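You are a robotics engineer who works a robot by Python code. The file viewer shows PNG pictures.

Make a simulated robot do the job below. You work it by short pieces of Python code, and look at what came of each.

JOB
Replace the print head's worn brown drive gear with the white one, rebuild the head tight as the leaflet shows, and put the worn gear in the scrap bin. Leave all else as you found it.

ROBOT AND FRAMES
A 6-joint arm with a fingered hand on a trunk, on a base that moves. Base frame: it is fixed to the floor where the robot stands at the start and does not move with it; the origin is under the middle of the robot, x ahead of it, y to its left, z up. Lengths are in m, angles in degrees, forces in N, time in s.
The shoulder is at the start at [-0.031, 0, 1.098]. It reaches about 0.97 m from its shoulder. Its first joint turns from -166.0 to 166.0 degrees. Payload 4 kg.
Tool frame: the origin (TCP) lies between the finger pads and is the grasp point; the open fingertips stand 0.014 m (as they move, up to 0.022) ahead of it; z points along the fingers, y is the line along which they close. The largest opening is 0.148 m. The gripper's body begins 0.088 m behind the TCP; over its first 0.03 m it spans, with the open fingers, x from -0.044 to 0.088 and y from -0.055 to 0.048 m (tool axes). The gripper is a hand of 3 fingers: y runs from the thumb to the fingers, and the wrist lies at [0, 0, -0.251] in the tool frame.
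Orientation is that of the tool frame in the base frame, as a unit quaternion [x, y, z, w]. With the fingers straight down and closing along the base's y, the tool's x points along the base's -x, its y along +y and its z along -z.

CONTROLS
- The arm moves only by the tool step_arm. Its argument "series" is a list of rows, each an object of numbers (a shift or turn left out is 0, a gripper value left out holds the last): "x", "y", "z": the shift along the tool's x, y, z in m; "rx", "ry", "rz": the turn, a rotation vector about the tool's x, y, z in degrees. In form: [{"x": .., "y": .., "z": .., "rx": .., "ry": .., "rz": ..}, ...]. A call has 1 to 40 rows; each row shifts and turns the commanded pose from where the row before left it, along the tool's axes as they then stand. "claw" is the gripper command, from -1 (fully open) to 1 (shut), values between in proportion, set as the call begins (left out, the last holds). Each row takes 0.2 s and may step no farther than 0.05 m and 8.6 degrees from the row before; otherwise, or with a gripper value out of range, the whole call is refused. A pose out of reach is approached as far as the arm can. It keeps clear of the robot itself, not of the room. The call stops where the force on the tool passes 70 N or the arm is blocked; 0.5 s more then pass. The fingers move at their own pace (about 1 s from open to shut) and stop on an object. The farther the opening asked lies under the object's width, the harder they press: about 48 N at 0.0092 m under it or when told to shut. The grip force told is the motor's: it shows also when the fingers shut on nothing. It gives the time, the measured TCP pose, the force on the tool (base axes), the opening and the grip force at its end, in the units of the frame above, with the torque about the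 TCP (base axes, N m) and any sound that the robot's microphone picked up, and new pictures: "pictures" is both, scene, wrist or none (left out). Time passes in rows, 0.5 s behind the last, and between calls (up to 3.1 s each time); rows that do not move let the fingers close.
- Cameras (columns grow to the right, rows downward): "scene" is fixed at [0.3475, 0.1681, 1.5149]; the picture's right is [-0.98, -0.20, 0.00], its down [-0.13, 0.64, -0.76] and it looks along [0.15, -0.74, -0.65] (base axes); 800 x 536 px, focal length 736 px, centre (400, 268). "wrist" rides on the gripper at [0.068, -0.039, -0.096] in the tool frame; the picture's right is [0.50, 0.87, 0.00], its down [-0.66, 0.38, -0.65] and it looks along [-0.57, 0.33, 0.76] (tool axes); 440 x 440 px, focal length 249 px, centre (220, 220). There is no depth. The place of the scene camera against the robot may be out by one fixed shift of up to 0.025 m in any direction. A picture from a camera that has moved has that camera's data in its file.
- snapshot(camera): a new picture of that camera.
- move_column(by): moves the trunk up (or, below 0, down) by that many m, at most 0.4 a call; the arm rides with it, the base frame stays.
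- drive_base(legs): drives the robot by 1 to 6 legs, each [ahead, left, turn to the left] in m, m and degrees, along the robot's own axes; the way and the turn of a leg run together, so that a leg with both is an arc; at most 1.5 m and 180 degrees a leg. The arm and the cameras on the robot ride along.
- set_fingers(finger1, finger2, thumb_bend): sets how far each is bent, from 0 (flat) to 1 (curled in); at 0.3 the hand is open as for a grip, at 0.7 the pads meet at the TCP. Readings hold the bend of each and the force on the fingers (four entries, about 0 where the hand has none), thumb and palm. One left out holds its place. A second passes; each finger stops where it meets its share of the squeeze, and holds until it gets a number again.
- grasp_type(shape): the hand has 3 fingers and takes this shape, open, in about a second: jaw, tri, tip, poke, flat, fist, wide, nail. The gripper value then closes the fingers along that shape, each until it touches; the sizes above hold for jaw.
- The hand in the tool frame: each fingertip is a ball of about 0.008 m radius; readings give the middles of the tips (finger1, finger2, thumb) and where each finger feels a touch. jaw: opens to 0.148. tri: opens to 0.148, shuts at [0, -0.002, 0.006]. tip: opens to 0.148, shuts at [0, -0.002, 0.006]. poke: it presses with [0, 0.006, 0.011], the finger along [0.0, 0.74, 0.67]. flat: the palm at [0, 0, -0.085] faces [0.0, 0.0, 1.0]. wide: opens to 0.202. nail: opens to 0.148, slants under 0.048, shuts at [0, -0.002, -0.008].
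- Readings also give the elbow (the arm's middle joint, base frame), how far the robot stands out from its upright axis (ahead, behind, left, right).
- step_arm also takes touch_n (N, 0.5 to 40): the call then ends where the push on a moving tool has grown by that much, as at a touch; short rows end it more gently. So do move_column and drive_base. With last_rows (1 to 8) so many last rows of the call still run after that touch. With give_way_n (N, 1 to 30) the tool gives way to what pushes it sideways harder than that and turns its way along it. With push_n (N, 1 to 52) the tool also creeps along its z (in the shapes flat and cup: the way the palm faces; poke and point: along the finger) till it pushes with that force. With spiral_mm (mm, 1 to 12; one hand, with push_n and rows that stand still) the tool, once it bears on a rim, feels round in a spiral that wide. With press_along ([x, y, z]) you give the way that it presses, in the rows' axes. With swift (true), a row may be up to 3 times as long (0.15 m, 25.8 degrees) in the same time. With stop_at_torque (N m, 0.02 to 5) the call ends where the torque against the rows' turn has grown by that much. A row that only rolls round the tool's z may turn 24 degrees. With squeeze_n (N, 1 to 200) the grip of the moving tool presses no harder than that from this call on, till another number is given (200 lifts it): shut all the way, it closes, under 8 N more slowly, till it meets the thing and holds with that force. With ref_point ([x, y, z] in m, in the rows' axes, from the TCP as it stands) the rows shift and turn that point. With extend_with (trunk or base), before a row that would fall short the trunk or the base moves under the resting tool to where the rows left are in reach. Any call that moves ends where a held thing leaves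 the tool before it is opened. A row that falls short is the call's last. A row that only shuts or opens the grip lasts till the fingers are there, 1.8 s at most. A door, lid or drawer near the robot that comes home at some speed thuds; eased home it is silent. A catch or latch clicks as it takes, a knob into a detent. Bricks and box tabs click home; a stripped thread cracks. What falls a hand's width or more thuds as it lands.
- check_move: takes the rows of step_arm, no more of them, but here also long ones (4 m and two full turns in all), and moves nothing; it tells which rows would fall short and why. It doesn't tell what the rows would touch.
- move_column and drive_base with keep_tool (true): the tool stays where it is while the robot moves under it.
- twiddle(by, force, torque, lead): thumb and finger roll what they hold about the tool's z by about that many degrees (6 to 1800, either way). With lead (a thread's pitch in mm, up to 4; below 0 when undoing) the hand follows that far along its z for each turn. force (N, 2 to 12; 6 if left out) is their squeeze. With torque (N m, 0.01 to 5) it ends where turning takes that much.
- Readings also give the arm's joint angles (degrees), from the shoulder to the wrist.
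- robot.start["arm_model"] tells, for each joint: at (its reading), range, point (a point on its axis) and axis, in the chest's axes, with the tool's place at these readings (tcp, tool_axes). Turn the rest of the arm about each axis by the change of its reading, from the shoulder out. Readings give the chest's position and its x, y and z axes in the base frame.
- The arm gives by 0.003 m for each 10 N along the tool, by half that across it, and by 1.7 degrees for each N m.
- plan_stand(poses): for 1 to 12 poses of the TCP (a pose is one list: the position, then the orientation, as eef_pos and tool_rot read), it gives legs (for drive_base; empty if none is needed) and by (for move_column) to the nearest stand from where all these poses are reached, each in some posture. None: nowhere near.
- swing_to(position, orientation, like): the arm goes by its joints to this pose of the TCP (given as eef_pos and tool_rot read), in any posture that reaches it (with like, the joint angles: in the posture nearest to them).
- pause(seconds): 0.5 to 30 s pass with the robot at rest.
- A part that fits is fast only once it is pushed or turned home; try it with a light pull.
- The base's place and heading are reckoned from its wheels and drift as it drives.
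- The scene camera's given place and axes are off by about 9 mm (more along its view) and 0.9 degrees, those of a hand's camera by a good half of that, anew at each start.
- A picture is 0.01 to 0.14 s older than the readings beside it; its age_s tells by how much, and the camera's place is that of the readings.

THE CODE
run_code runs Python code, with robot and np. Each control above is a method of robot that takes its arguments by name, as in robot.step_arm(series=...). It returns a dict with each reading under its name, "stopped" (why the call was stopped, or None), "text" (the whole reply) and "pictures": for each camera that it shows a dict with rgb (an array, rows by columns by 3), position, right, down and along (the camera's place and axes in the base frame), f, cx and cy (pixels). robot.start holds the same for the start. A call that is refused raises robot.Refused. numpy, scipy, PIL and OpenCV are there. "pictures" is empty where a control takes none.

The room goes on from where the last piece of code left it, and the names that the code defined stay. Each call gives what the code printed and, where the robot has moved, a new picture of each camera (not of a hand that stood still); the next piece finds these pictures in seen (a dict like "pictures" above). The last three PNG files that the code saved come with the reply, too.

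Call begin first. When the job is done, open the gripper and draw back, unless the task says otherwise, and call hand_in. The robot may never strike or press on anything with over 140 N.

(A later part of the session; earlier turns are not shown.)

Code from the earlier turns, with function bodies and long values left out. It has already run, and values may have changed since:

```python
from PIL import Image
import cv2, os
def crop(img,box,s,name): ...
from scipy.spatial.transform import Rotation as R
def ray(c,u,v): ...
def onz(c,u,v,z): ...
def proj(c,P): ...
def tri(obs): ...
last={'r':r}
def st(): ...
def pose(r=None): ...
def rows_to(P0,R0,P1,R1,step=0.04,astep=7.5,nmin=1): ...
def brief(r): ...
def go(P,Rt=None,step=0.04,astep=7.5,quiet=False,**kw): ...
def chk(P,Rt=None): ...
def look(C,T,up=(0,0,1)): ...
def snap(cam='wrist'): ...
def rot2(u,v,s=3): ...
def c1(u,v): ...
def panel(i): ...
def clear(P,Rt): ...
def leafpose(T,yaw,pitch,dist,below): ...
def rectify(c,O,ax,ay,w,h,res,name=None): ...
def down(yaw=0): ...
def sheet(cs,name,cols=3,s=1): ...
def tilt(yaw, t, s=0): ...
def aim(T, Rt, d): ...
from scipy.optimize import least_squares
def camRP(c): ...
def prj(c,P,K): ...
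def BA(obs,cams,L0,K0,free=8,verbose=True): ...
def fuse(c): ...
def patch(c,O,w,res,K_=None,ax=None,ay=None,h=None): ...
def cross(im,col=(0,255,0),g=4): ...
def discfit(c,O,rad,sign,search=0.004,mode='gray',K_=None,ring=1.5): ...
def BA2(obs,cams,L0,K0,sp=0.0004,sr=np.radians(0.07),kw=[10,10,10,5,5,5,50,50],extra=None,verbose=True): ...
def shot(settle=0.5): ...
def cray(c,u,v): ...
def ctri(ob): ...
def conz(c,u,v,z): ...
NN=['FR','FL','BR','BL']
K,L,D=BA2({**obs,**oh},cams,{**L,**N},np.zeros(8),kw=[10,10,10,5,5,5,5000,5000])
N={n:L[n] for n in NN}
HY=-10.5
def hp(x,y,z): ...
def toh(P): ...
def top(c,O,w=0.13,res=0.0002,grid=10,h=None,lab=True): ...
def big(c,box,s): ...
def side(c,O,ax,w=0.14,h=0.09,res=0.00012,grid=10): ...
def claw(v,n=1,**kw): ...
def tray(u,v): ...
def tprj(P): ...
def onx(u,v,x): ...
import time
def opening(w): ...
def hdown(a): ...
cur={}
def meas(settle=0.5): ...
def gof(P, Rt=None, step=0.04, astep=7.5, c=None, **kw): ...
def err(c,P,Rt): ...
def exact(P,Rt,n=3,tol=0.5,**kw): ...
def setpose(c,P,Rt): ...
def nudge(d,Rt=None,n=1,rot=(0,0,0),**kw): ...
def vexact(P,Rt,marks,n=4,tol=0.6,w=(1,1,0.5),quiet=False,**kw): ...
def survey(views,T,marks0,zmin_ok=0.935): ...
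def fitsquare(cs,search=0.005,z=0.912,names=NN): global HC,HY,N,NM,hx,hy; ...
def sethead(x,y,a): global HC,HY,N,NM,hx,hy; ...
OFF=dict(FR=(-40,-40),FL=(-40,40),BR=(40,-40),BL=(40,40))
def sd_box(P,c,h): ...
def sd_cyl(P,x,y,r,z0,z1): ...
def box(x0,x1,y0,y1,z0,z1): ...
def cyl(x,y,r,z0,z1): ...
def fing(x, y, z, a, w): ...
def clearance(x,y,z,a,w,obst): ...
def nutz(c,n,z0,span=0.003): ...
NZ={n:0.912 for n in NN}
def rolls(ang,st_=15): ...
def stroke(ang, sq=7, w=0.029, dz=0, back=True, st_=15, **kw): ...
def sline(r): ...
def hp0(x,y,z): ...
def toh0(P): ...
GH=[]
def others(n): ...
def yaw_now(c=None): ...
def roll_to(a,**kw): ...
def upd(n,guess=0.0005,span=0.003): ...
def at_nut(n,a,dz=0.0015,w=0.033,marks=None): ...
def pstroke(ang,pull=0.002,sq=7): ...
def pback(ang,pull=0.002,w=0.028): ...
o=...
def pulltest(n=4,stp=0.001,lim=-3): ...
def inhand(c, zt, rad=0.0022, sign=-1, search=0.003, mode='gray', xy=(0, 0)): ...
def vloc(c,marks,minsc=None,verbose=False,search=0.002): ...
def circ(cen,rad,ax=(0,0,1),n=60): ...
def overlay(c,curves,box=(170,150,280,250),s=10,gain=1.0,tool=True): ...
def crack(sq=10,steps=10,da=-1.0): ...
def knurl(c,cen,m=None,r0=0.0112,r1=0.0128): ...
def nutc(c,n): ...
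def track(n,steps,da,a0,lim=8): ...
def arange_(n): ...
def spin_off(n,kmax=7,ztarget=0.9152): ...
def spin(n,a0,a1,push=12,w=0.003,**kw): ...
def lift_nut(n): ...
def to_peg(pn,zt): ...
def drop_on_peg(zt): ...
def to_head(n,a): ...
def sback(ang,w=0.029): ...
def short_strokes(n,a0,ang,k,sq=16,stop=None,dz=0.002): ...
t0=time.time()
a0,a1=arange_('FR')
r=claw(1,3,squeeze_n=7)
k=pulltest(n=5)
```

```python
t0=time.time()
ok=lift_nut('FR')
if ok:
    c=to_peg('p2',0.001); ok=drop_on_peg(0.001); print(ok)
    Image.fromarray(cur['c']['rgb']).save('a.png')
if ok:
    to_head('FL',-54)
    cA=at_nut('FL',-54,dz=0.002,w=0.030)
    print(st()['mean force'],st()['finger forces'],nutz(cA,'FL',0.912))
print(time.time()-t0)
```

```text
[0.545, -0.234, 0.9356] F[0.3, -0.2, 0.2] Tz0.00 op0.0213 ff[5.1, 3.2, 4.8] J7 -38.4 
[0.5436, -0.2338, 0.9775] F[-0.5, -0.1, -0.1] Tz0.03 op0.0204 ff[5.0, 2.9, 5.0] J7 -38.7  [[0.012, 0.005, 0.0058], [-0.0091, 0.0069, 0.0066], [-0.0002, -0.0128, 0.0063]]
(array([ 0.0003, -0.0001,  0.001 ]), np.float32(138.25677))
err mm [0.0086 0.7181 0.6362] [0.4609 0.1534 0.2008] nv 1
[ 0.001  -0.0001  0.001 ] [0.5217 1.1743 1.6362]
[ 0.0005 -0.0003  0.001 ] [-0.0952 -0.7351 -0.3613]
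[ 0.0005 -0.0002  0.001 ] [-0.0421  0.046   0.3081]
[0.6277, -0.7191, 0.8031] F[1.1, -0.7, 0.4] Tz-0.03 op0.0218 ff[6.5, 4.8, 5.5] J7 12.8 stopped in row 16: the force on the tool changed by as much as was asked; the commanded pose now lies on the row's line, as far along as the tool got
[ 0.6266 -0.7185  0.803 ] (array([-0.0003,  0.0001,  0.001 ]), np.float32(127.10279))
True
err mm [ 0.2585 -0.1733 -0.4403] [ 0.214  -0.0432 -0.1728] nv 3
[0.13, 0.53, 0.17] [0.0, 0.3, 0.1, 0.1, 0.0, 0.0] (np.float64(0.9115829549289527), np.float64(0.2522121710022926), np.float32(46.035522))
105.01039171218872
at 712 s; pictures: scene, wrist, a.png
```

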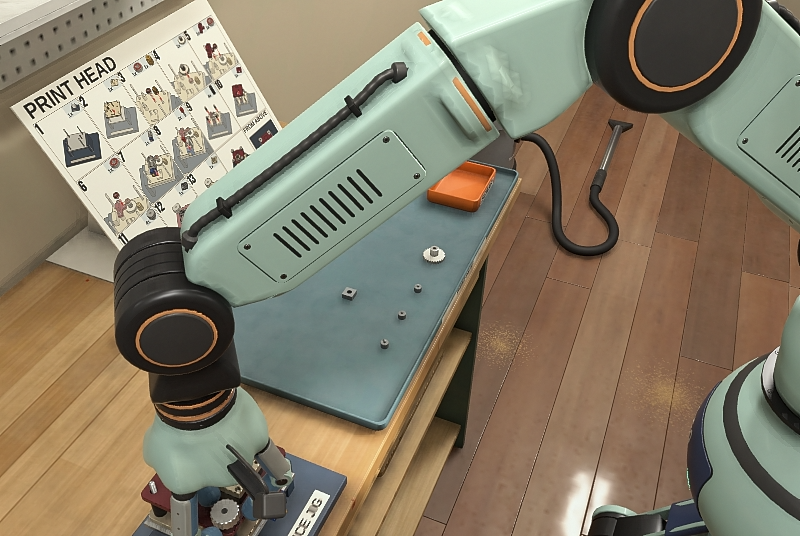

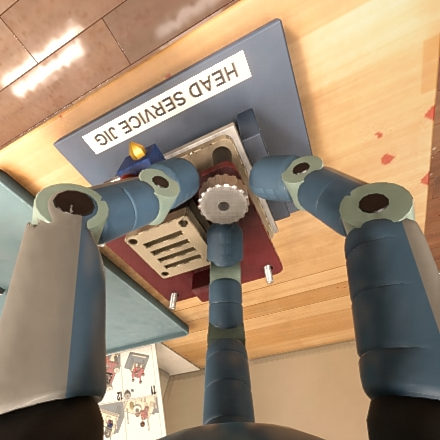

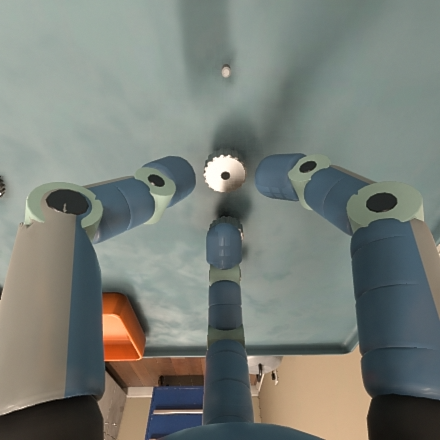

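```python
t0=time.time()
short_strokes('FL',-52.5,-26,12,stop=lambda t:t>-0.045); print(time.time()-t0)
```

```text
0 e [ 0.4  0.3 -0.1] ph 18.8 Tz -0.110 F[-2.7, 1.8, 0.0] Tz-0.09 op0.0204 ff[13.0, 14.8, 17.9] J7 -22.6 
1 e [ 0.5  0.4 -0.6] ph 13.5 Tz -0.105 F[2.5, -0.5, -3.0] Tz-0.10 op0.0208 ff[16.6, 13.5, 14.9] J7 -22.4 
2 e [-0.5  0.5 -0.3] ph 11.5 Tz -0.080 F[-4.2, 1.3, 0.6] Tz-0.09 op0.0203 ff[12.4, 13.1, 16.0] J7 -22.7 
3 e [ 0.5 -0.4 -0.2] ph 10.9 Tz -0.085 F[-0.1, -0.2, 0.2] Tz-0.09 op0.0207 ff[15.7, 12.5, 16.2] J7 -22.5 
4 e [-0.2  0.3  0.6] ph 9.6 Tz -0.045 F[-3.4, 2.0, -0.1] Tz-0.06 op0.0201 ff[11.9, 11.8, 14.8] J7 -22.5 
5 e [-0.7 -0.2  0.8] ph 9.5 Tz -0.030 F[-0.5, 0.0, 0.6] Tz-0.03 op0.0197 ff[13.5, 11.4, 13.9] J7 -22.3 
141.24955224990845
at 741 s; pictures: scene, wrist
```

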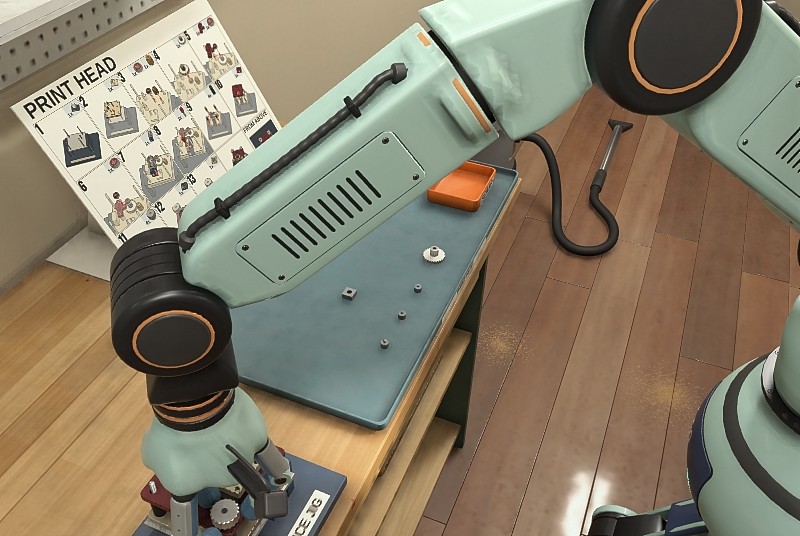

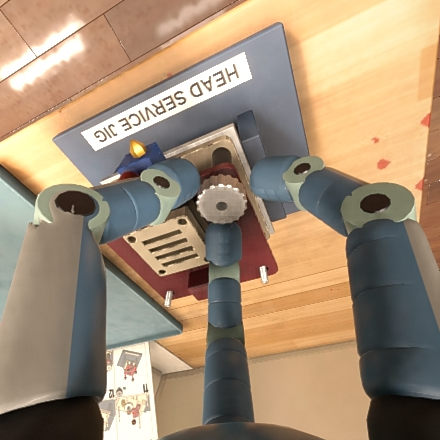

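```python
t0=time.time()
short_strokes('FL',-52.5,-26,1,sq=13)
claw(opening(0.031),2); upd('FL',0); nudge([0,0,0.02],n=2)
spin_off('FL',5,ztarget=0.9150); print(time.time()-t0)
```

```text
0 e [ 0.1 -0.5 -0.5] ph 8.2 Tz -0.045 F[-0.7, 0.3, 0.1] Tz-0.06 op0.0215 ff[10.6, 11.4, 11.3] J7 -22.3 
nut FL (np.float64(0.9113500264114913), np.float64(0.7255241995887137), np.float32(44.124714)) nv 3
spin FL [0.8 0.3 0. ] [0.5616, -0.1561, 0.9273] F[1.9, -0.7, 13.0] Tz-0.07 op0.0051 ff[0.0, 0.0, 10.7] J7 -158.6  [None, None, [-0.0012, -0.0094, 0.0127]]
nut FL (np.float64(0.9130579137530452), np.float64(0.6794841586748367), np.float32(124.73411)) nv 4
spin FL [ 0.1 -0.4 -0.7] [0.5611, -0.157, 0.9286] F[-1.2, -4.0, 11.2] Tz0.01 op0.0033 ff[6.2, 2.0, 2.8] J7 -158.5  [[0.0079, 0.0032, 0.0148], [-0.0077, 0.0034, 0.0144], [-0.0012, -0.0096, 0.0146]]
nut FL (np.float64(0.9136091434667508), np.float64(0.6985359046521746), np.float32(120.13092)) nv 4
spin FL [0.5 0.5 0.7] [0.5592, -0.1573, 0.9306] F[0.2, -2.6, 9.8] Tz-0.02 op0.0029 ff[4.2, 1.5, 4.9] J7 -158.9  [[0.0066, 0.0042, 0.0152], [-0.0067, 0.0031, 0.0148], [0.0005, -0.0101, 0.015]]
nut FL (np.float64(0.9141774393049336), np.float64(0.7766978433465906), np.float32(123.60371)) nv 4
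spin FL [ 0.1  0.6 -0.2] [0.5609, -0.1577, 0.93] F[1.5, -2.7, 10.3] Tz0.00 op0.0031 ff[3.6, 2.9, 4.0] J7 -158.6  [[0.0065, 0.0051, 0.0144], [-0.0066, 0.0044, 0.0148], [0.0003, -0.0102, 0.0154]]
nut FL (np.float64(0.9148562488202264), np.float64(0.7137608316903685), np.float32(117.42323)) nv 4
spin FL [ 0.3 -0.1  1.1] [0.5603, -0.1558, 0.9315] F[0.3, 0.2, 13.2] Tz-0.03 op0.0029 ff[7.1, 3.9, 2.0] J7 -159.0  [[0.006, 0.0044, 0.0146], [-0.007, 0.0036, 0.0146], [-0.0007, -0.0108, 0.0152]]
nut FL (np.float64(0.915284189470769), np.float64(0.40312103019566947), np.float32(127.63295)) nv 4
245.63506078720093
at 807 s; pictures: scene, wrist
```

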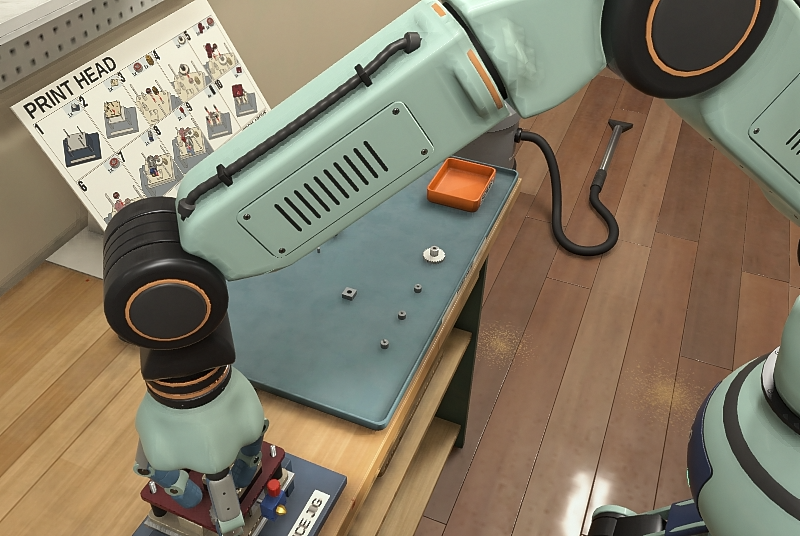

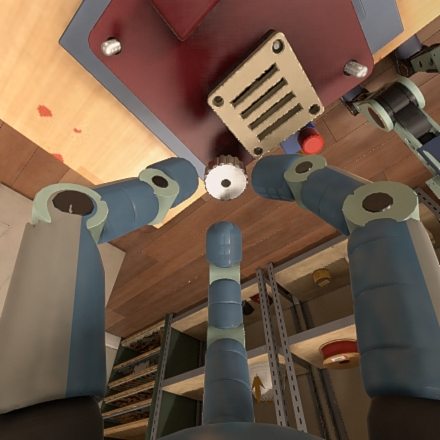

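```python
t0=time.time()
spin('FL',-205,-42); 
cA=at_nut('FL',-42,w=0.031)
r=claw(1,3,squeeze_n=7); print(sline(r),r['mean force'])
k=pulltest(n=5); print(k,time.time()-t0)
if k==0:
    ok=lift_nut('FL')
    if ok:
        c=to_peg('p1',0.001); ok=drop_on_peg(0.001); print(ok)
```

```text
spin FL [-0.3  0.1  0.3] [0.5594, -0.1562, 0.9301] F[-1.4, 0.8, 12.9] Tz0.00 op0.0021 ff[2.1, 4.4, 7.0] J7 -6.4  [[0.007, 0.0021, 0.0152], [-0.0054, 0.0039, 0.0153], [0.0005, -0.0108, 0.0158]]
err mm [ 0.3946  0.0047 -0.5476] [ 0.1845 -0.1013  0.0123] nv 3
F[-0.1, 0.3, 0.6] Tz0.00 op0.0219 ff[4.0, 3.6, 4.0] J7 -7.1  [0.18, -0.2, 0.05]
[0.561, -0.1559, 0.9173] F[-0.6, 0.1, -0.6] Tz-0.03 op0.0219 ff[3.9, 3.4, 4.1] J7 -7.1  [0.4, 0.38, 0.37]
[0.5599, -0.1555, 0.9178] F[1.0, -0.1, 0.0] Tz0.03 op0.0219 ff[3.9, 3.5, 3.9] J7 -7.0  [0.38, 0.24, -0.66]
[0.5602, -0.1573, 0.9192] F[-1.4, 0.6, -0.5] Tz-0.02 op0.0219 ff[4.1, 3.2, 3.8] J7 -7.0  [0.22, -0.03, -0.29]
[0.5613, -0.1553, 0.9197] F[0.2, -0.8, -0.4] Tz-0.03 op0.0218 ff[5.3, 4.4, 5.1] J7 -7.0  [0.75, -0.34, -0.56]
[0.56, -0.1555, 0.9215] F[0.6, 0.2, -0.5] Tz0.02 op0.0223 ff[5.8, 4.6, 5.5] J7 -7.0  [0.08, -0.24, -0.49]
0 69.12700843811035
[0.5612, -0.1557, 0.9365] F[0.7, -0.3, -0.7] Tz0.05 op0.0223 ff[6.5, 4.8, 6.2] J7 -7.2 
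[0.5611, -0.156, 0.9781] F[0.3, -0.9, -0.2] Tz-0.04 op0.0235 ff[6.8, 4.5, 6.7] J7 -7.4  [[0.0114, 0.0062, 0.0053], [-0.0093, 0.0059, 0.0055], [0.001, -0.0129, 0.0055]]
(array([0.0005, 0.0001, 0.001 ]), np.float32(135.84772))
err mm [-0.0765 -0.4389 -0.2307] [ 0.0043 -0.131  -0.2701] nv None
[ 0.0008 -0.0002  0.001 ] [-0.1339 -0.0798  0.7693]
[0.636, -0.6703, 0.8037] F[-0.3, -0.2, 1.4] Tz-0.01 op0.0207 ff[6.7, 4.8, 6.2] J7 17.5 stopped in row 15: the force on the tool changed by as much as was asked; the commanded pose now lies on the row's line, as far along as the tool got
[ 0.6364 -0.6701  0.803 ] (array([0.0007, 0.0001, 0.001 ]), np.float32(128.4239))
True
at 847 s; pictures: scene, wrist
```

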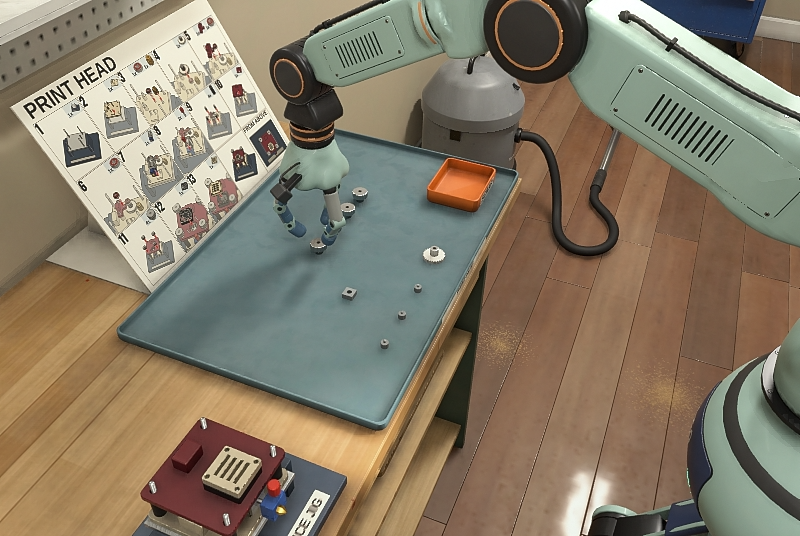

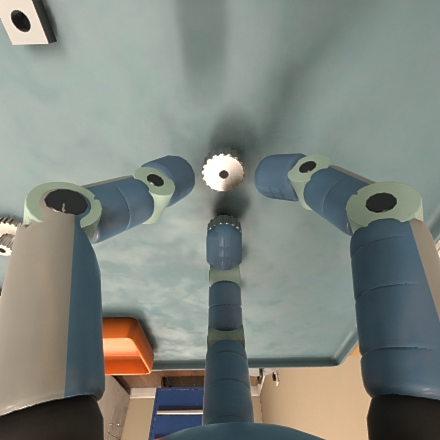

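```python
nudge([0,0,0.96-pose()[0][2]],n=4,claw=-1)
go([0.58,-0.45,0.99],hdown(-60),quiet=True)
go([0.57,-0.24,0.99],hdown(20),quiet=True)
cs=survey([(20,12,0.19),(-40,15,0.19),(-100,15,0.19),(-160,15,0.19),(-220,15,0.19)],hp(0,0,0.893),None,zmin_ok=0.925)
print(len(cs))
sheet([top(c,hp(0,0,0.893),0.13,0.0002) for c in cs[1:5]],'a.png',cols=2)
sheet([np.hstack([cross(patch(c,hp(*OFF[n],0.906),0.024,0.024/200)) for c in cs]) for n in NN],'b.png',cols=1)
```

```text
low 0.9245730726675457
low 0.9245730726675454
low 0.9245730726675455
low 0.9245730726675455
1
Traceback (most recent call last):
  File "code70", line 7, in <module>
    sheet([top(c,hp(0,0,0.893),0.13,0.0002) for c in cs[1:5]],'a.png',cols=2)
    ~~~~~^^^^^^^^^^^^^^^^^^^^^^^^^^^^^^^^^^^^^^^^^^^^^^^^^^^^^^^^^^^^^^^^^^^^
  File "code17", line 15, in sheet
    im=np.vstack([np.hstack(ims[i:i+cols]) for i in range(0,len(ims),cols)])
ValueError: need at least one array to concatenate
at 855 s; pictures: scene, wrist
```

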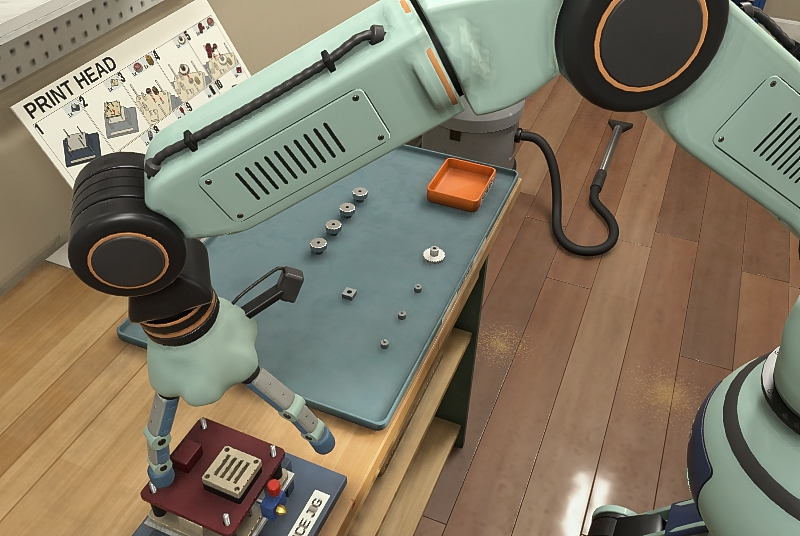

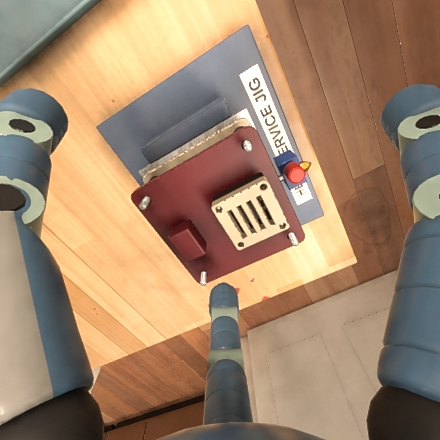

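```python
nudge([0,0,0.015])
cs+=survey([(-40,15,0.2),(-100,15,0.2),(-160,15,0.2),(-215,15,0.2)],hp(0,0,0.893),None,zmin_ok=0.925)
print(len(cs))
sheet([top(c,hp(0,0,0.893),0.13,0.0002) for c in cs[1:5]],'a.png',cols=2)
sheet([np.hstack([cross(patch(c,hp(*OFF[n],0.906),0.024,0.024/200)) for c in cs]) for n in NN],'b.png',cols=1)
```

```text
5
at 866 s; pictures: scene, wrist, a.png, b.png
```

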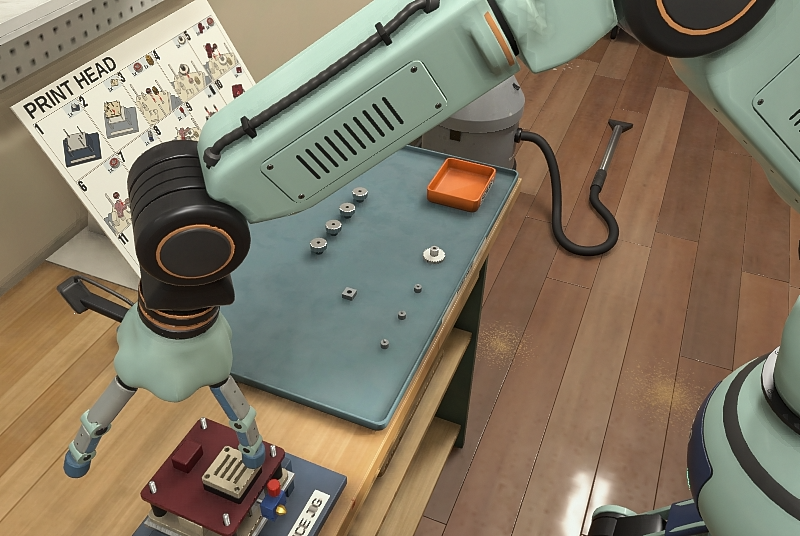

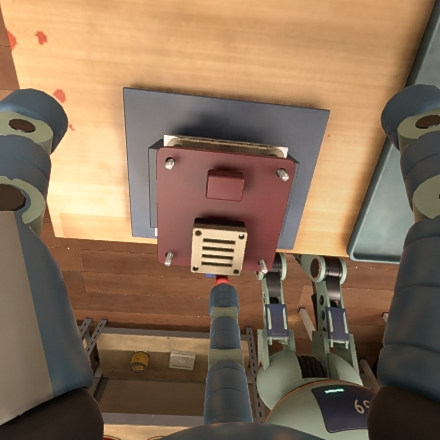

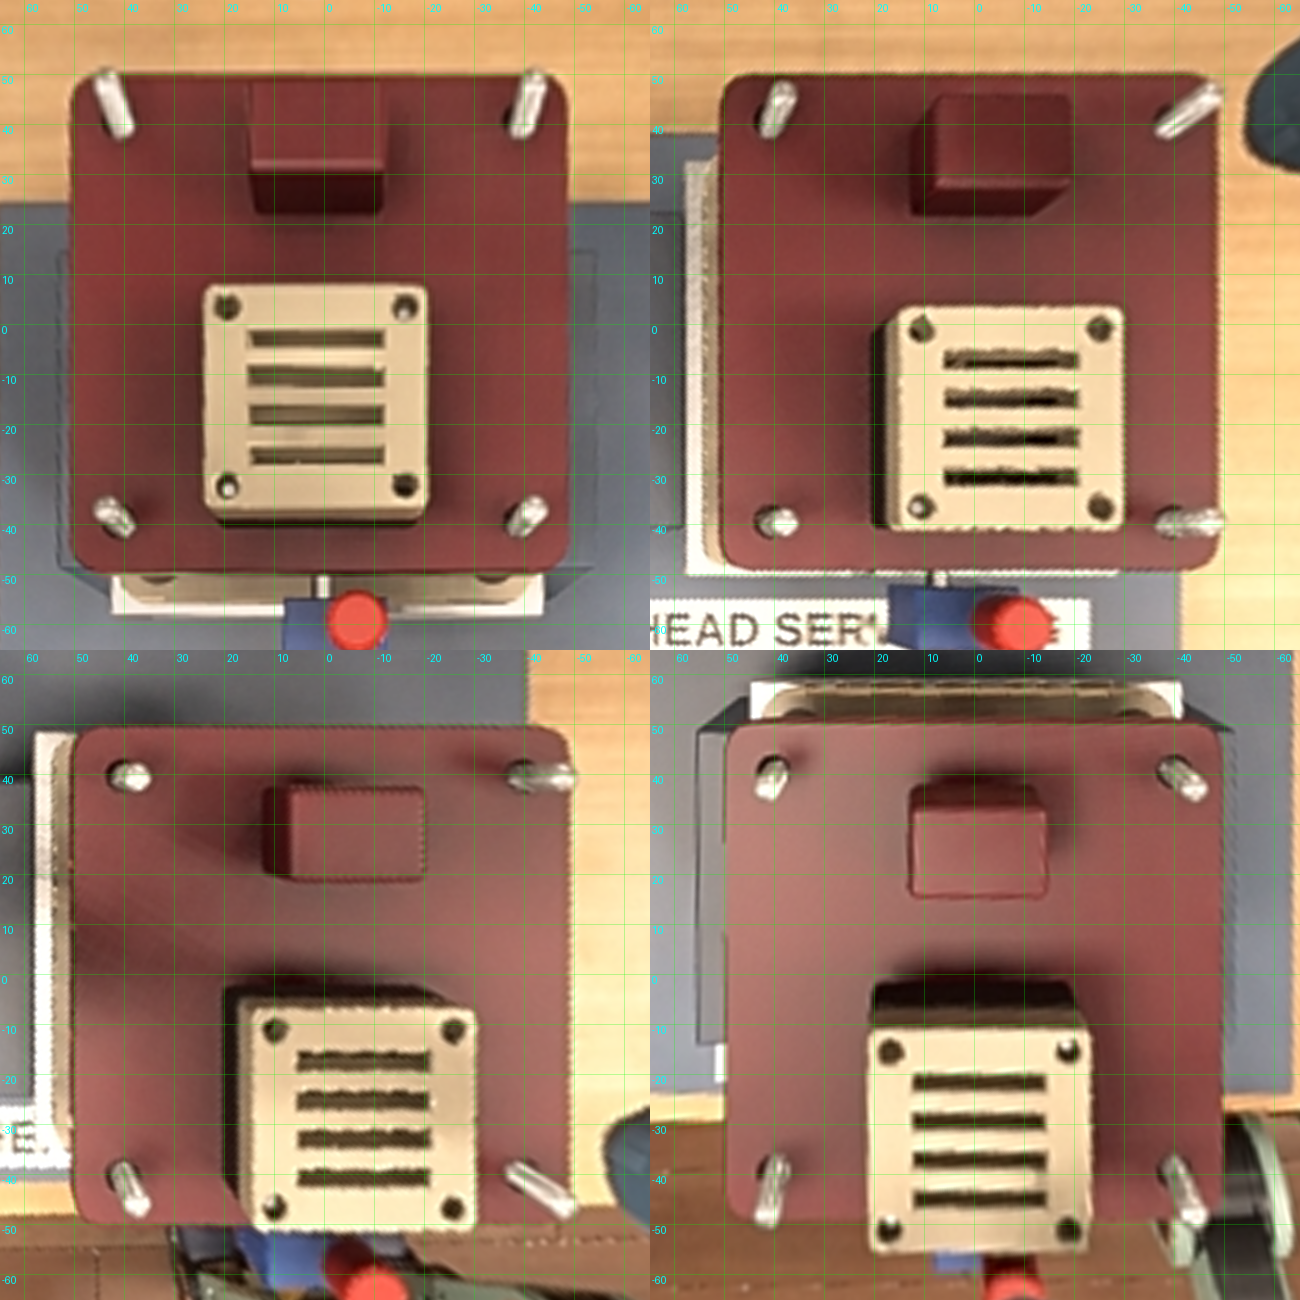

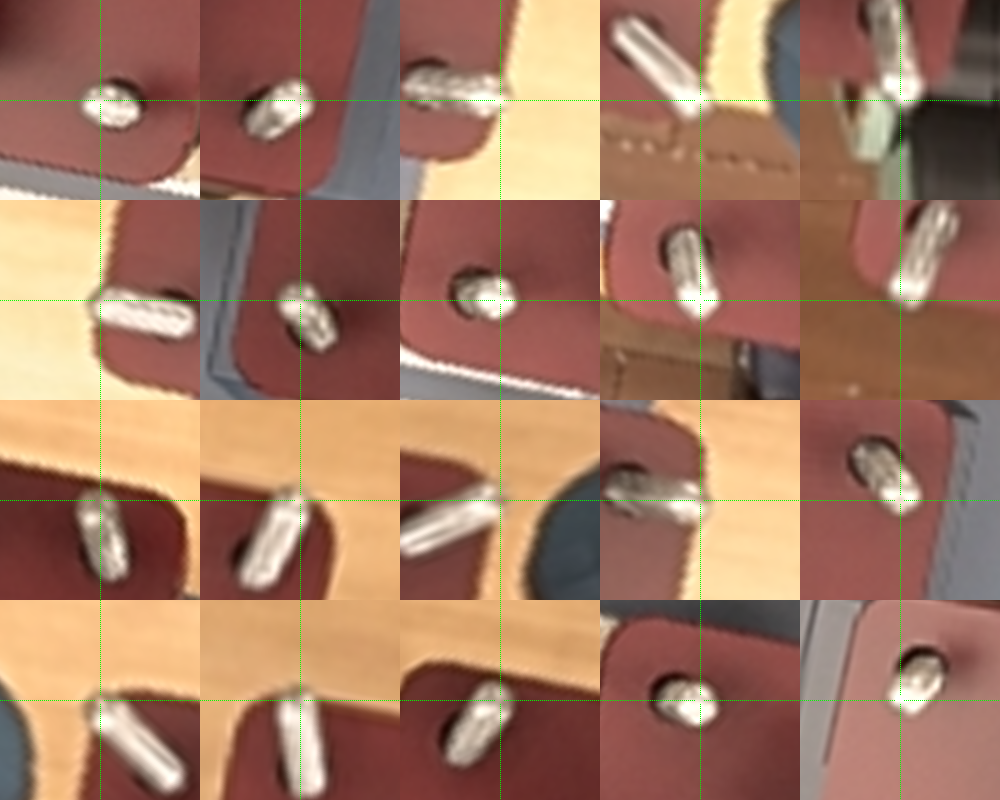

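```python
def gray(im): return im.astype(np.float32).mean(-1)
def tmark(c,P,w=0.016,res=0.0002): return dict(P=np.array(P,float),w=w,res=res,ref=gray(patch(c,P,w,res)))
def tmatch(c,m,search=0.003,P=None):
    P=m['P'] if P is None else P; res=m['res']; k=int(search/res)
    im=patch(c,P,m['w']+2*k*res,res)
    if (im.sum(-1)==0).mean()>0.01: return None
    sc=cv2.matchTemplate(gray(im),m['ref'],cv2.TM_CCOEFF_NORMED); j,i=np.unravel_index(sc.argmax(),sc.shape)
    if i in(0,sc.shape[1]-1) or j in (0,sc.shape[0]-1): return None
    di=0.5*(sc[j,i-1]-sc[j,i+1])/(sc[j,i-1]-2*sc[j,i]+sc[j,i+1]); dj=0.5*(sc[j-1,i]-sc[j+1,i])/(sc[j-1,i]-2*sc[j,i]+sc[j+1,i])
    x=(i+di-(sc.shape[1]-1)/2)*res; y=(j+dj-(sc.shape[0]-1)/2)*res
    Pp=P+x*np.array([0,-1.,0])+y*np.array([-1.,0,0]); return prj(c,Pp,K),Pp,float(sc.max())
nudge([0,0,0.01])
go(pose()[0]+[0,0,0.0],hdown(-120),quiet=True)
cf=survey([(-85,0,0.22),(-41,0,0.22),(0,0,0.22)],hp(-20,0,0.893),None,zmin_ok=0.925)
sheet([top(c,hp(-60,0,0.791),0.22,0.0003,h=0.12) for c in cf],'a.png',cols=2)
```

```text
at 876 s; pictures: scene, wrist, a.png
```

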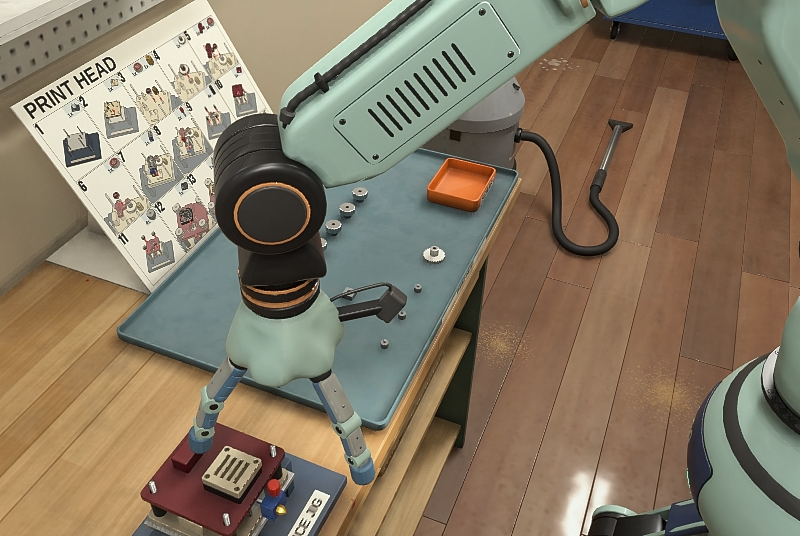

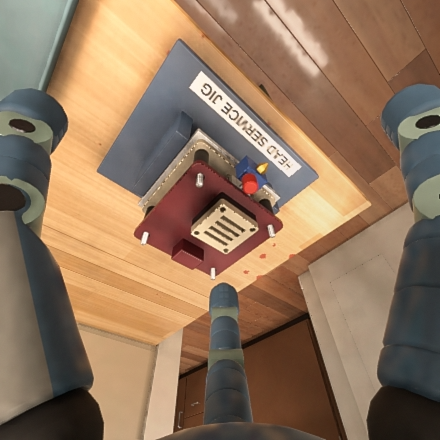

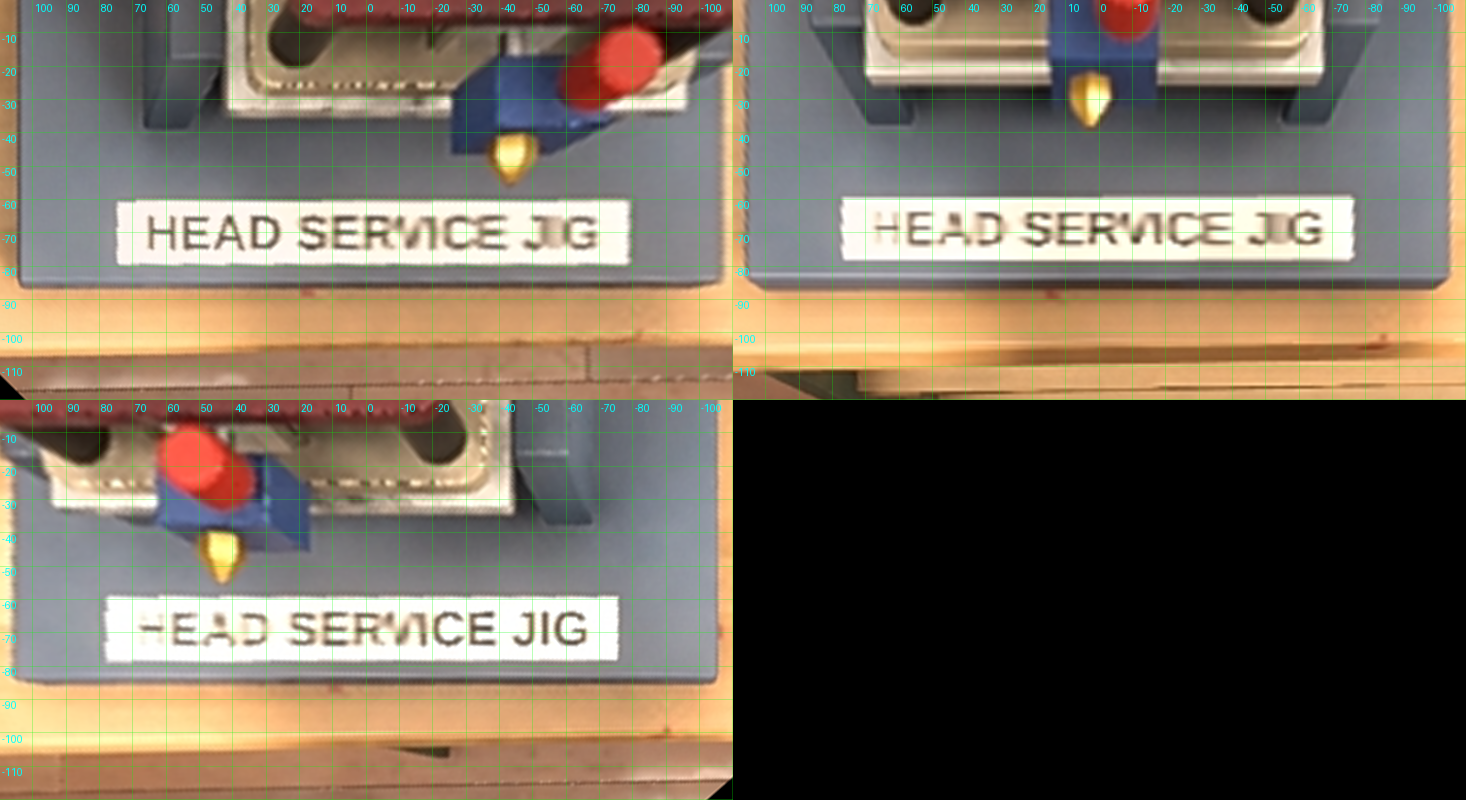

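```python
SZ=0.9048
def studmarks(): return [(hp(*OFF[n],SZ),0.0023,1,'gray',45) for n in NN]
allc=cs+cf
for c in allc:
    print([None if (o:=discfit(c,m[0],m[1],1,search=0.002)) is None else (np.round((o[1]-m[0])[:2]*1000,1).tolist(),int(o[2])) for m in studmarks()])
# where the grille's holes are now
GH2=[]
for g in GH:
    ob=[]
    for c in allc:
        o=discfit(c,hp(*g),0.002,-1,search=0.0025)
        if o and o[2]>40: ob.append((c,*o[0]))
    Pp,e=ctri(ob); print(toh(Pp),e); GH2.append(toh(Pp))
GH=GH2
```

```text
[([-0.9, -1.7], 80), ([-0.7, -1.4], 57), ([-0.6, 0.5], 57), ([-1.7, -1.0], 58)]
[([-0.0, 0.6], 90), ([-0.1, 0.3], 69), ([-1.3, 0.9], 64), ([-1.3, 0.3], 63)]
[([0.5, 1.2], 50), ([0.2, 0.2], 98), ([-0.3, 1.5], 45), ([0.0, 0.5], 72)]
[([-0.6, 0.6], 48), ([-0.3, -0.0], 79), ([-0.3, 0.9], 48), ([-0.7, 0.1], 105)]
[([0.8, -0.7], 73), ([0.7, -0.8], 68), ([0.5, -0.5], 78), ([0.5, -0.9], 68)]
[None, ([-1.4, 0.1], 78), None, None]
[([-0.8, 0.5], 66), ([-1.0, 0.2], 72), None, None]
[([-0.2, -0.7], 79), ([-0.8, -2.0], 56), ([-2.1, -0.5], 44), ([-1.9, -1.5], 29)]
[-5.7465 16.6407  0.911 ] [0.5, 0.5, 0.4, 0.5, 0.6, 0.7, 0.4, 0.8]
[ -5.6476 -15.4328   0.9111] [0.7, 0.7, 0.5, 0.6, 0.5, 0.6, 0.2, 0.6]
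[-37.7657  16.7696   0.9113] [0.6, 0.3, 0.7, 0.4, 0.3, 0.7, 0.4, 0.9]
[-37.7638 -15.3887   0.911 ] [0.4, 0.6, 0.2, 0.5, 0.6, 0.8, 0.4, 0.7]
at 876 s; pictures: none, as the robot has not moved
```

```python
def gmarks(): return [(hp(*g),0.002,-1) for g in GH]
claw(opening(0.036),3)
Rt=hdown(-30); P=hp(27.3,0.7,0.9090)
go(np.r_[P[:2],0.96],Rt,quiet=True)
c=vexact(P+[0,0,0.02],Rt,gmarks(),tol=1.0)
r=gof(P,Rt,c=c,step=0.004,touch_n=3); brief(r)
c=vexact(P,Rt,gmarks(),touch_n=3); cpre=c; print(st()['mean force'],st()['finger forces'])
r=claw(1,4,squeeze_n=14); print(sline(r),r['mean force'],r['fingertips'],r.get('touch'))
c=meas(); cgr=c
sheet([cpre,cgr],'a.png',cols=2,s=1.7)
```

```text
err mm [-0.1736  0.3739  0.7548] [ 0.2187  0.0714 -0.1205] nv 4
t 884.8 pos [0.6176, -0.2096, 0.9081] F [-0.3, -1.0, 2.0] T [0.02, -0.01, -0.03] open 0.0355 grip 0.1 stop None
err mm [-0.1438 -0.0435  0.1672] [0.1446 0.0536 0.4242] nv 3
[-0.32, 0.14, 1.95] [0.5, 0.0, 0.0, 0.0, 1.4, 0.0]
F[0.1, 0.8, 0.3] Tz-0.05 op0.0272 ff[5.7, 5.6, 5.5] J7 -27.2  [0.16, 0.31, 1.55] [[0.0126, 0.0087, 0.0043], [-0.0148, 0.0072, 0.0041], [-0.0003, -0.0199, 0.0045]] [[0.0113, 0.006, 0.0052], [-0.0098, 0.0057, 0.0038], [-0.0005, -0.0159, 0.0034]]
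at 888 s; pictures: scene, wrist, a.png
```

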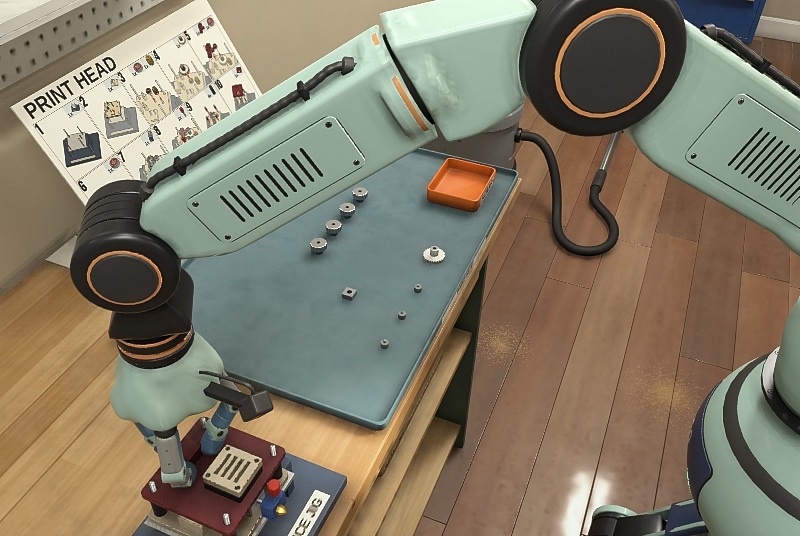

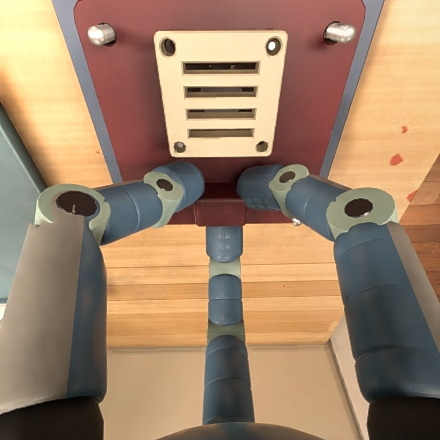

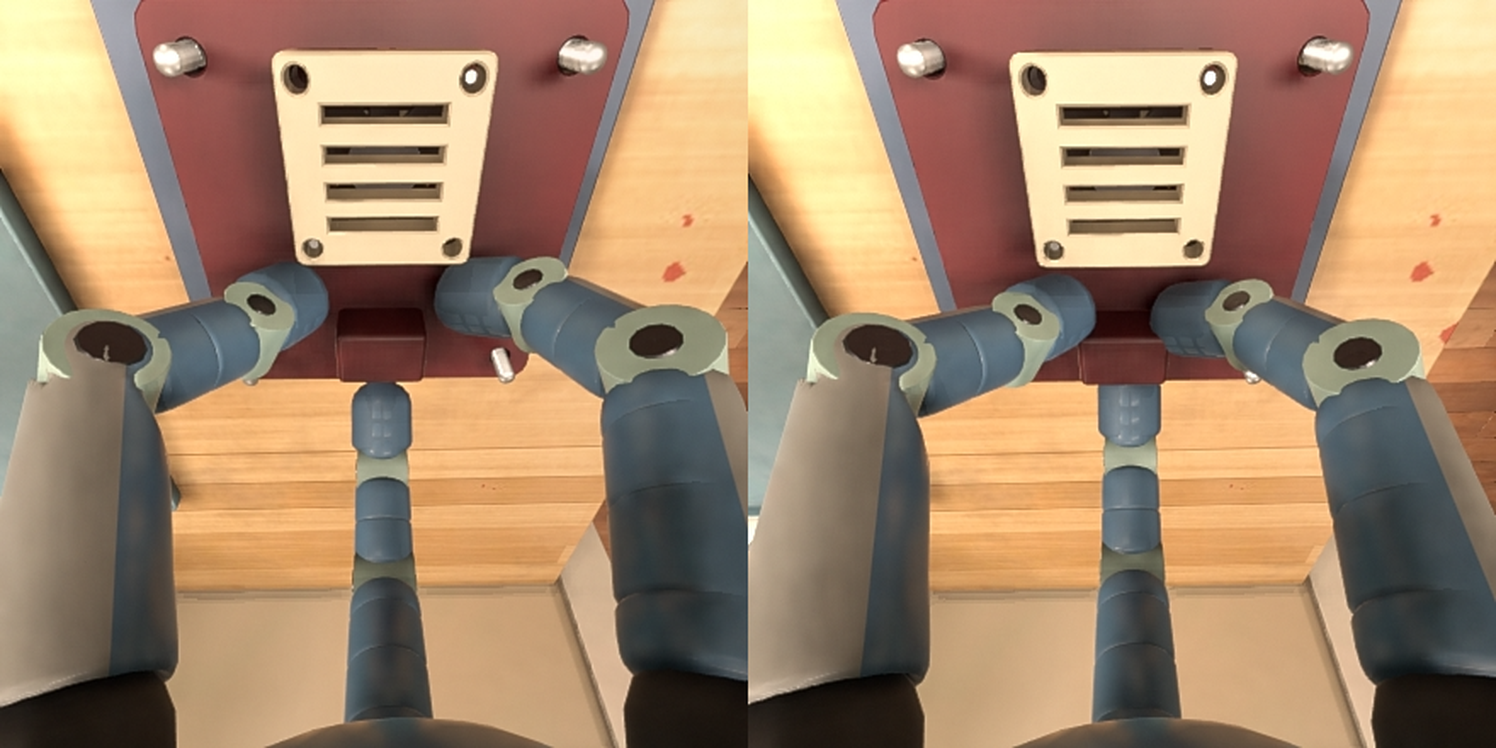

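```python
def ghpix(c,c_ref=None):
    # pixel places of the grille's holes, searched near their places in the hand at the grip
    out=[]
    for t in GT:
        o=discfit(c,c['P']+c['R'].apply(t),0.002,-1,search=0.004); out.append(o[0] if o else [np.nan]*2)
    return np.array(out)
cg=vloc(cgr,gmarks(),verbose=True)
GT=[cg['R'].inv().apply(hp(*g)-cg['P']) for g in GH]
g0=ghpix(cgr); print(g0,st()['finger forces'])
for i in range(4):
    r=nudge([0,0,0.002],n=2,touch_n=5); c=meas(); print(c['P'],sline(st()),st()['mean force'],st()['wrist_torque'],r['stopped']); print(np.round(ghpix(c)-g0,1).tolist())
    if r['stopped']: break
```

```text
vloc 3 [-0.2224  1.3174  1.0341] [-0.0228  0.0178  0.0652] res [0.2632 0.2535 0.0398]
[[262.2083 146.5544]
 [179.9029 147.2309]
 [272.6707  46.3228]
 [168.6193  47.2644]] [7.0, 6.3, 0.0, 0.0, 6.6, 0.1]
[ 0.617  -0.2072  0.9097] F[-0.1, 0.2, -0.2] Tz-0.09 op0.0261 ff[10.4, 9.4, 10.5] J7 -27.1  [-0.98, 1.0, -0.31] [0.01, -0.03, -0.09] None
[[-1.1, -0.7], [-0.7, -0.7], [-2.0, -0.6], [-0.9, -0.4]]
[ 0.6173 -0.2076  0.9126] F[-1.3, 0.8, -1.0] Tz-0.12 op0.0262 ff[10.2, 9.5, 11.0] J7 -27.0  [-1.3, 1.16, -1.06] [0.03, -0.03, -0.12] None
[[-1.0, -4.0], [-0.3, -4.2], [-2.5, -4.1], [0.1, -4.0]]
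[ 0.6179 -0.2073  0.9139] F[-3.5, 1.9, -1.8] Tz-0.13 op0.0269 ff[10.7, 8.2, 11.9] J7 -27.1  [-3.32, 2.24, -2.31] [0.05, 0.0, -0.13] None
[[-1.7, -6.5], [-0.9, -6.6], [-3.6, -7.3], [-0.4, -7.3]]
[ 0.6168 -0.2066  0.9152] F[-2.5, 3.3, -2.0] Tz-0.13 op0.0269 ff[10.9, 8.1, 11.2] J7 -27.0  [-2.54, 2.23, -2.66] [-0.03, -0.04, -0.13] None
[[-1.7, -7.0], [-0.5, -7.2], [-3.8, -7.3], [0.3, -7.3]]
at 894 s; pictures: scene, wrist
```

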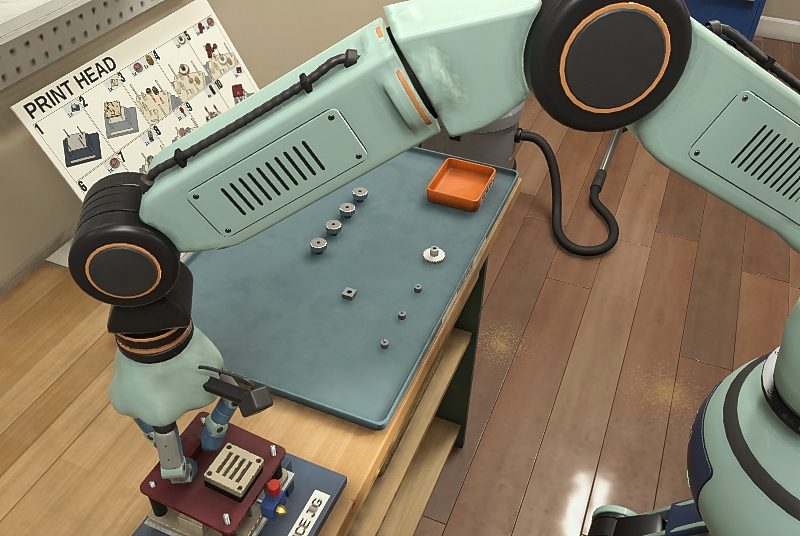

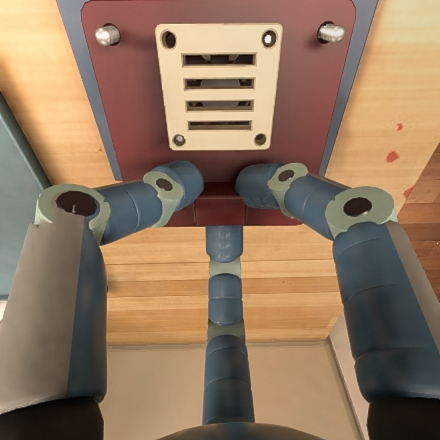

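```python
def ft(n=2):
    Fs=[];Ts=[]
    for i in range(n):
        r=robot.pause(seconds=0.5); last['r']=r; Fs.append(r['mean force']); Ts.append(r['wrist_torque'])
    return np.mean(Fs,0),np.mean(Ts,0)
GL=np.array([[g[0]/1000,g[1]/1000,g[2]-0.893] for g in GH])   # grille holes in the cover's frame (origin: top face centre)
def pnp(pts,uv,R0,t0,prior_t=0.01,prior_r=0.2):
    def f(x): return np.r_[((tprj((R.from_rotvec(x[3:])*R0).apply(pts)+t0+x[:3])-uv)/0.15).ravel(),x[:3]/prior_t,x[3:]/prior_r]
    s=least_squares(f,np.zeros(6),x_scale=1e-3,loss='soft_l1',f_scale=2); return R.from_rotvec(s.x[3:])*R0,t0+s.x[:3],np.abs(s.fun[:-6]).max()*0.15
Rh=lambda: R.from_euler('z',HY,degrees=True)
CR=cg['R'].inv()*Rh(); Ct=cg['R'].inv().apply(hp(0,0,0.893)-cg['P'])
def cover_now(c):
    global CR,Ct,GT
    GT=list(CR.apply(GL)+Ct); uv=ghpix(c); ok=~np.isnan(uv[:,0])
    CR,Ct,res=pnp(GL[ok],uv[ok],CR,Ct)
    Rw=c['R']*CR; Pw=c['P']+c['R'].apply(Ct)
    return toh(Pw),np.degrees((Rh().inv()*Rw).as_rotvec()),res
print(cover_now(c))
for i in range(3):
    F,T=ft(); print('F',F,'T',T)
    if np.linalg.norm(F[:2])<1 and abs(T[2])<0.03: break
    nudge([F[0]*0.00025,F[1]*0.00025,0],rot=[0,0,np.clip(T[2]*18,-3,3)])
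    c=meas(); print(cover_now(c),st()['finger forces'])
```

```text
(array([-0.6824, -0.1925,  0.8971]), array([ 2.2609, -6.1792,  0.251 ]), np.float64(0.27555762194089084))
F [-2.355  2.645 -2.285] T [ 0.045 -0.055 -0.145]
(array([1.1054, 1.0462, 0.8982]), array([ 3.1088, -6.2259,  0.6781]), np.float64(0.000333623794375626)) [11.1, 8.3, 0.1, 0.0, 10.3, 0.0]
F [-1.525  2.16  -1.66 ] T [ 0.06  -0.085 -0.18 ]
(array([-2.7367, -2.574 ,  0.8992]), array([ -0.8374,  -1.5459, -12.0007]), np.float64(13.045339839405983)) [9.8, 11.1, 0.1, 0.0, 9.0, 0.0]
F [-0.7   2.7  -0.79] T [ 0.075 -0.02  -0.125]
(array([-7.2466, -3.2116,  0.9062]), array([ -6.3459,   0.5717, -14.0096]), np.float64(20.3818856762349)) [8.1, 11.5, 0.0, 0.0, 7.2, 0.1]
at 900 s; pictures: scene, wrist
```

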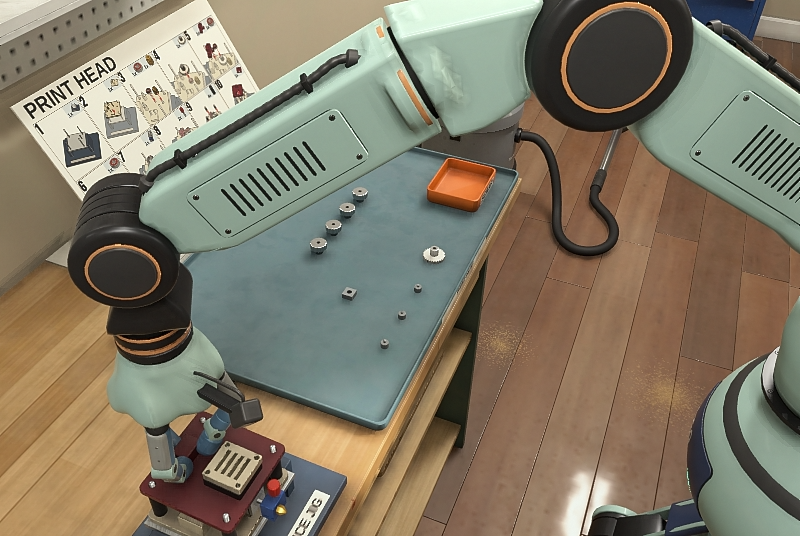

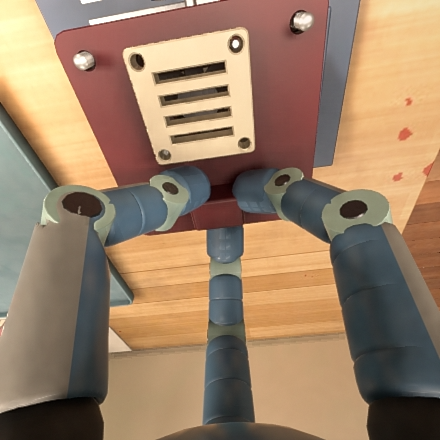

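```python
r=nudge([0,0,-0.008],n=8,touch_n=5); print(r['eef_pos'],sline(r))
r=claw(opening(0.031),3); print(sline(r),r['mean force'])
nudge([0,0,0.025],n=3)
c=vloc(meas(),gmarks(),verbose=True)
OB=dict(handle=box(22.4,38.4,-11.3,12.7,893,907.5),fan=box(-41.7,-1.7,-19.4,20.6,893,911))
OB.update({n:cyl(*OFF[n],2.5,858,906) for n in NN})
for a in (-45,-50,-55,-60):
    for w in (24,26,28):
        best=max((clearance(x,y,910,a,w,OB)[0],x,y) for x in np.arange(26,34,0.5) for y in np.arange(-6,6,0.5))
        print(a,w,np.round(best,1))
```

```text
[0.6178, -0.2041, 0.9076] F[0.3, 1.3, -0.4] Tz-0.12 op0.0249 ff[9.3, 12.3, 6.9] J7 -18.9 
F[0.2, -0.4, 1.0] Tz-0.02 op0.0313 ff[0.0, 0.8, 0.0] J7 -19.0  [-0.06, 0.33, 0.15]
vloc 4 [0.2264 1.8414 0.8878] [-0.0063  0.021  -0.0218] res [0.203  0.1839 0.3    0.0766]
-45 24 [ 0.6 28.   2. ]
-45 26 [ 1.4 27.5  5.5]
-45 28 [ 1.8 28.5  1.5]
-50 24 [ 0.9 28.5  5.5]
-50 26 [ 1.5 29.   5.5]
-50 28 [ 1.5 30.   0.5]
-55 24 [ 1.2 29.5  5.5]
-55 26 [ 1.1 30.5  5.5]
-55 28 [ 1.3 31.   5.5]
-60 24 [ 1.  30.5  5.5]
-60 26 [ 1.1 31.5  5.5]
-60 28 [ 1.  32.5  5.5]
at 905 s; pictures: scene, wrist
```

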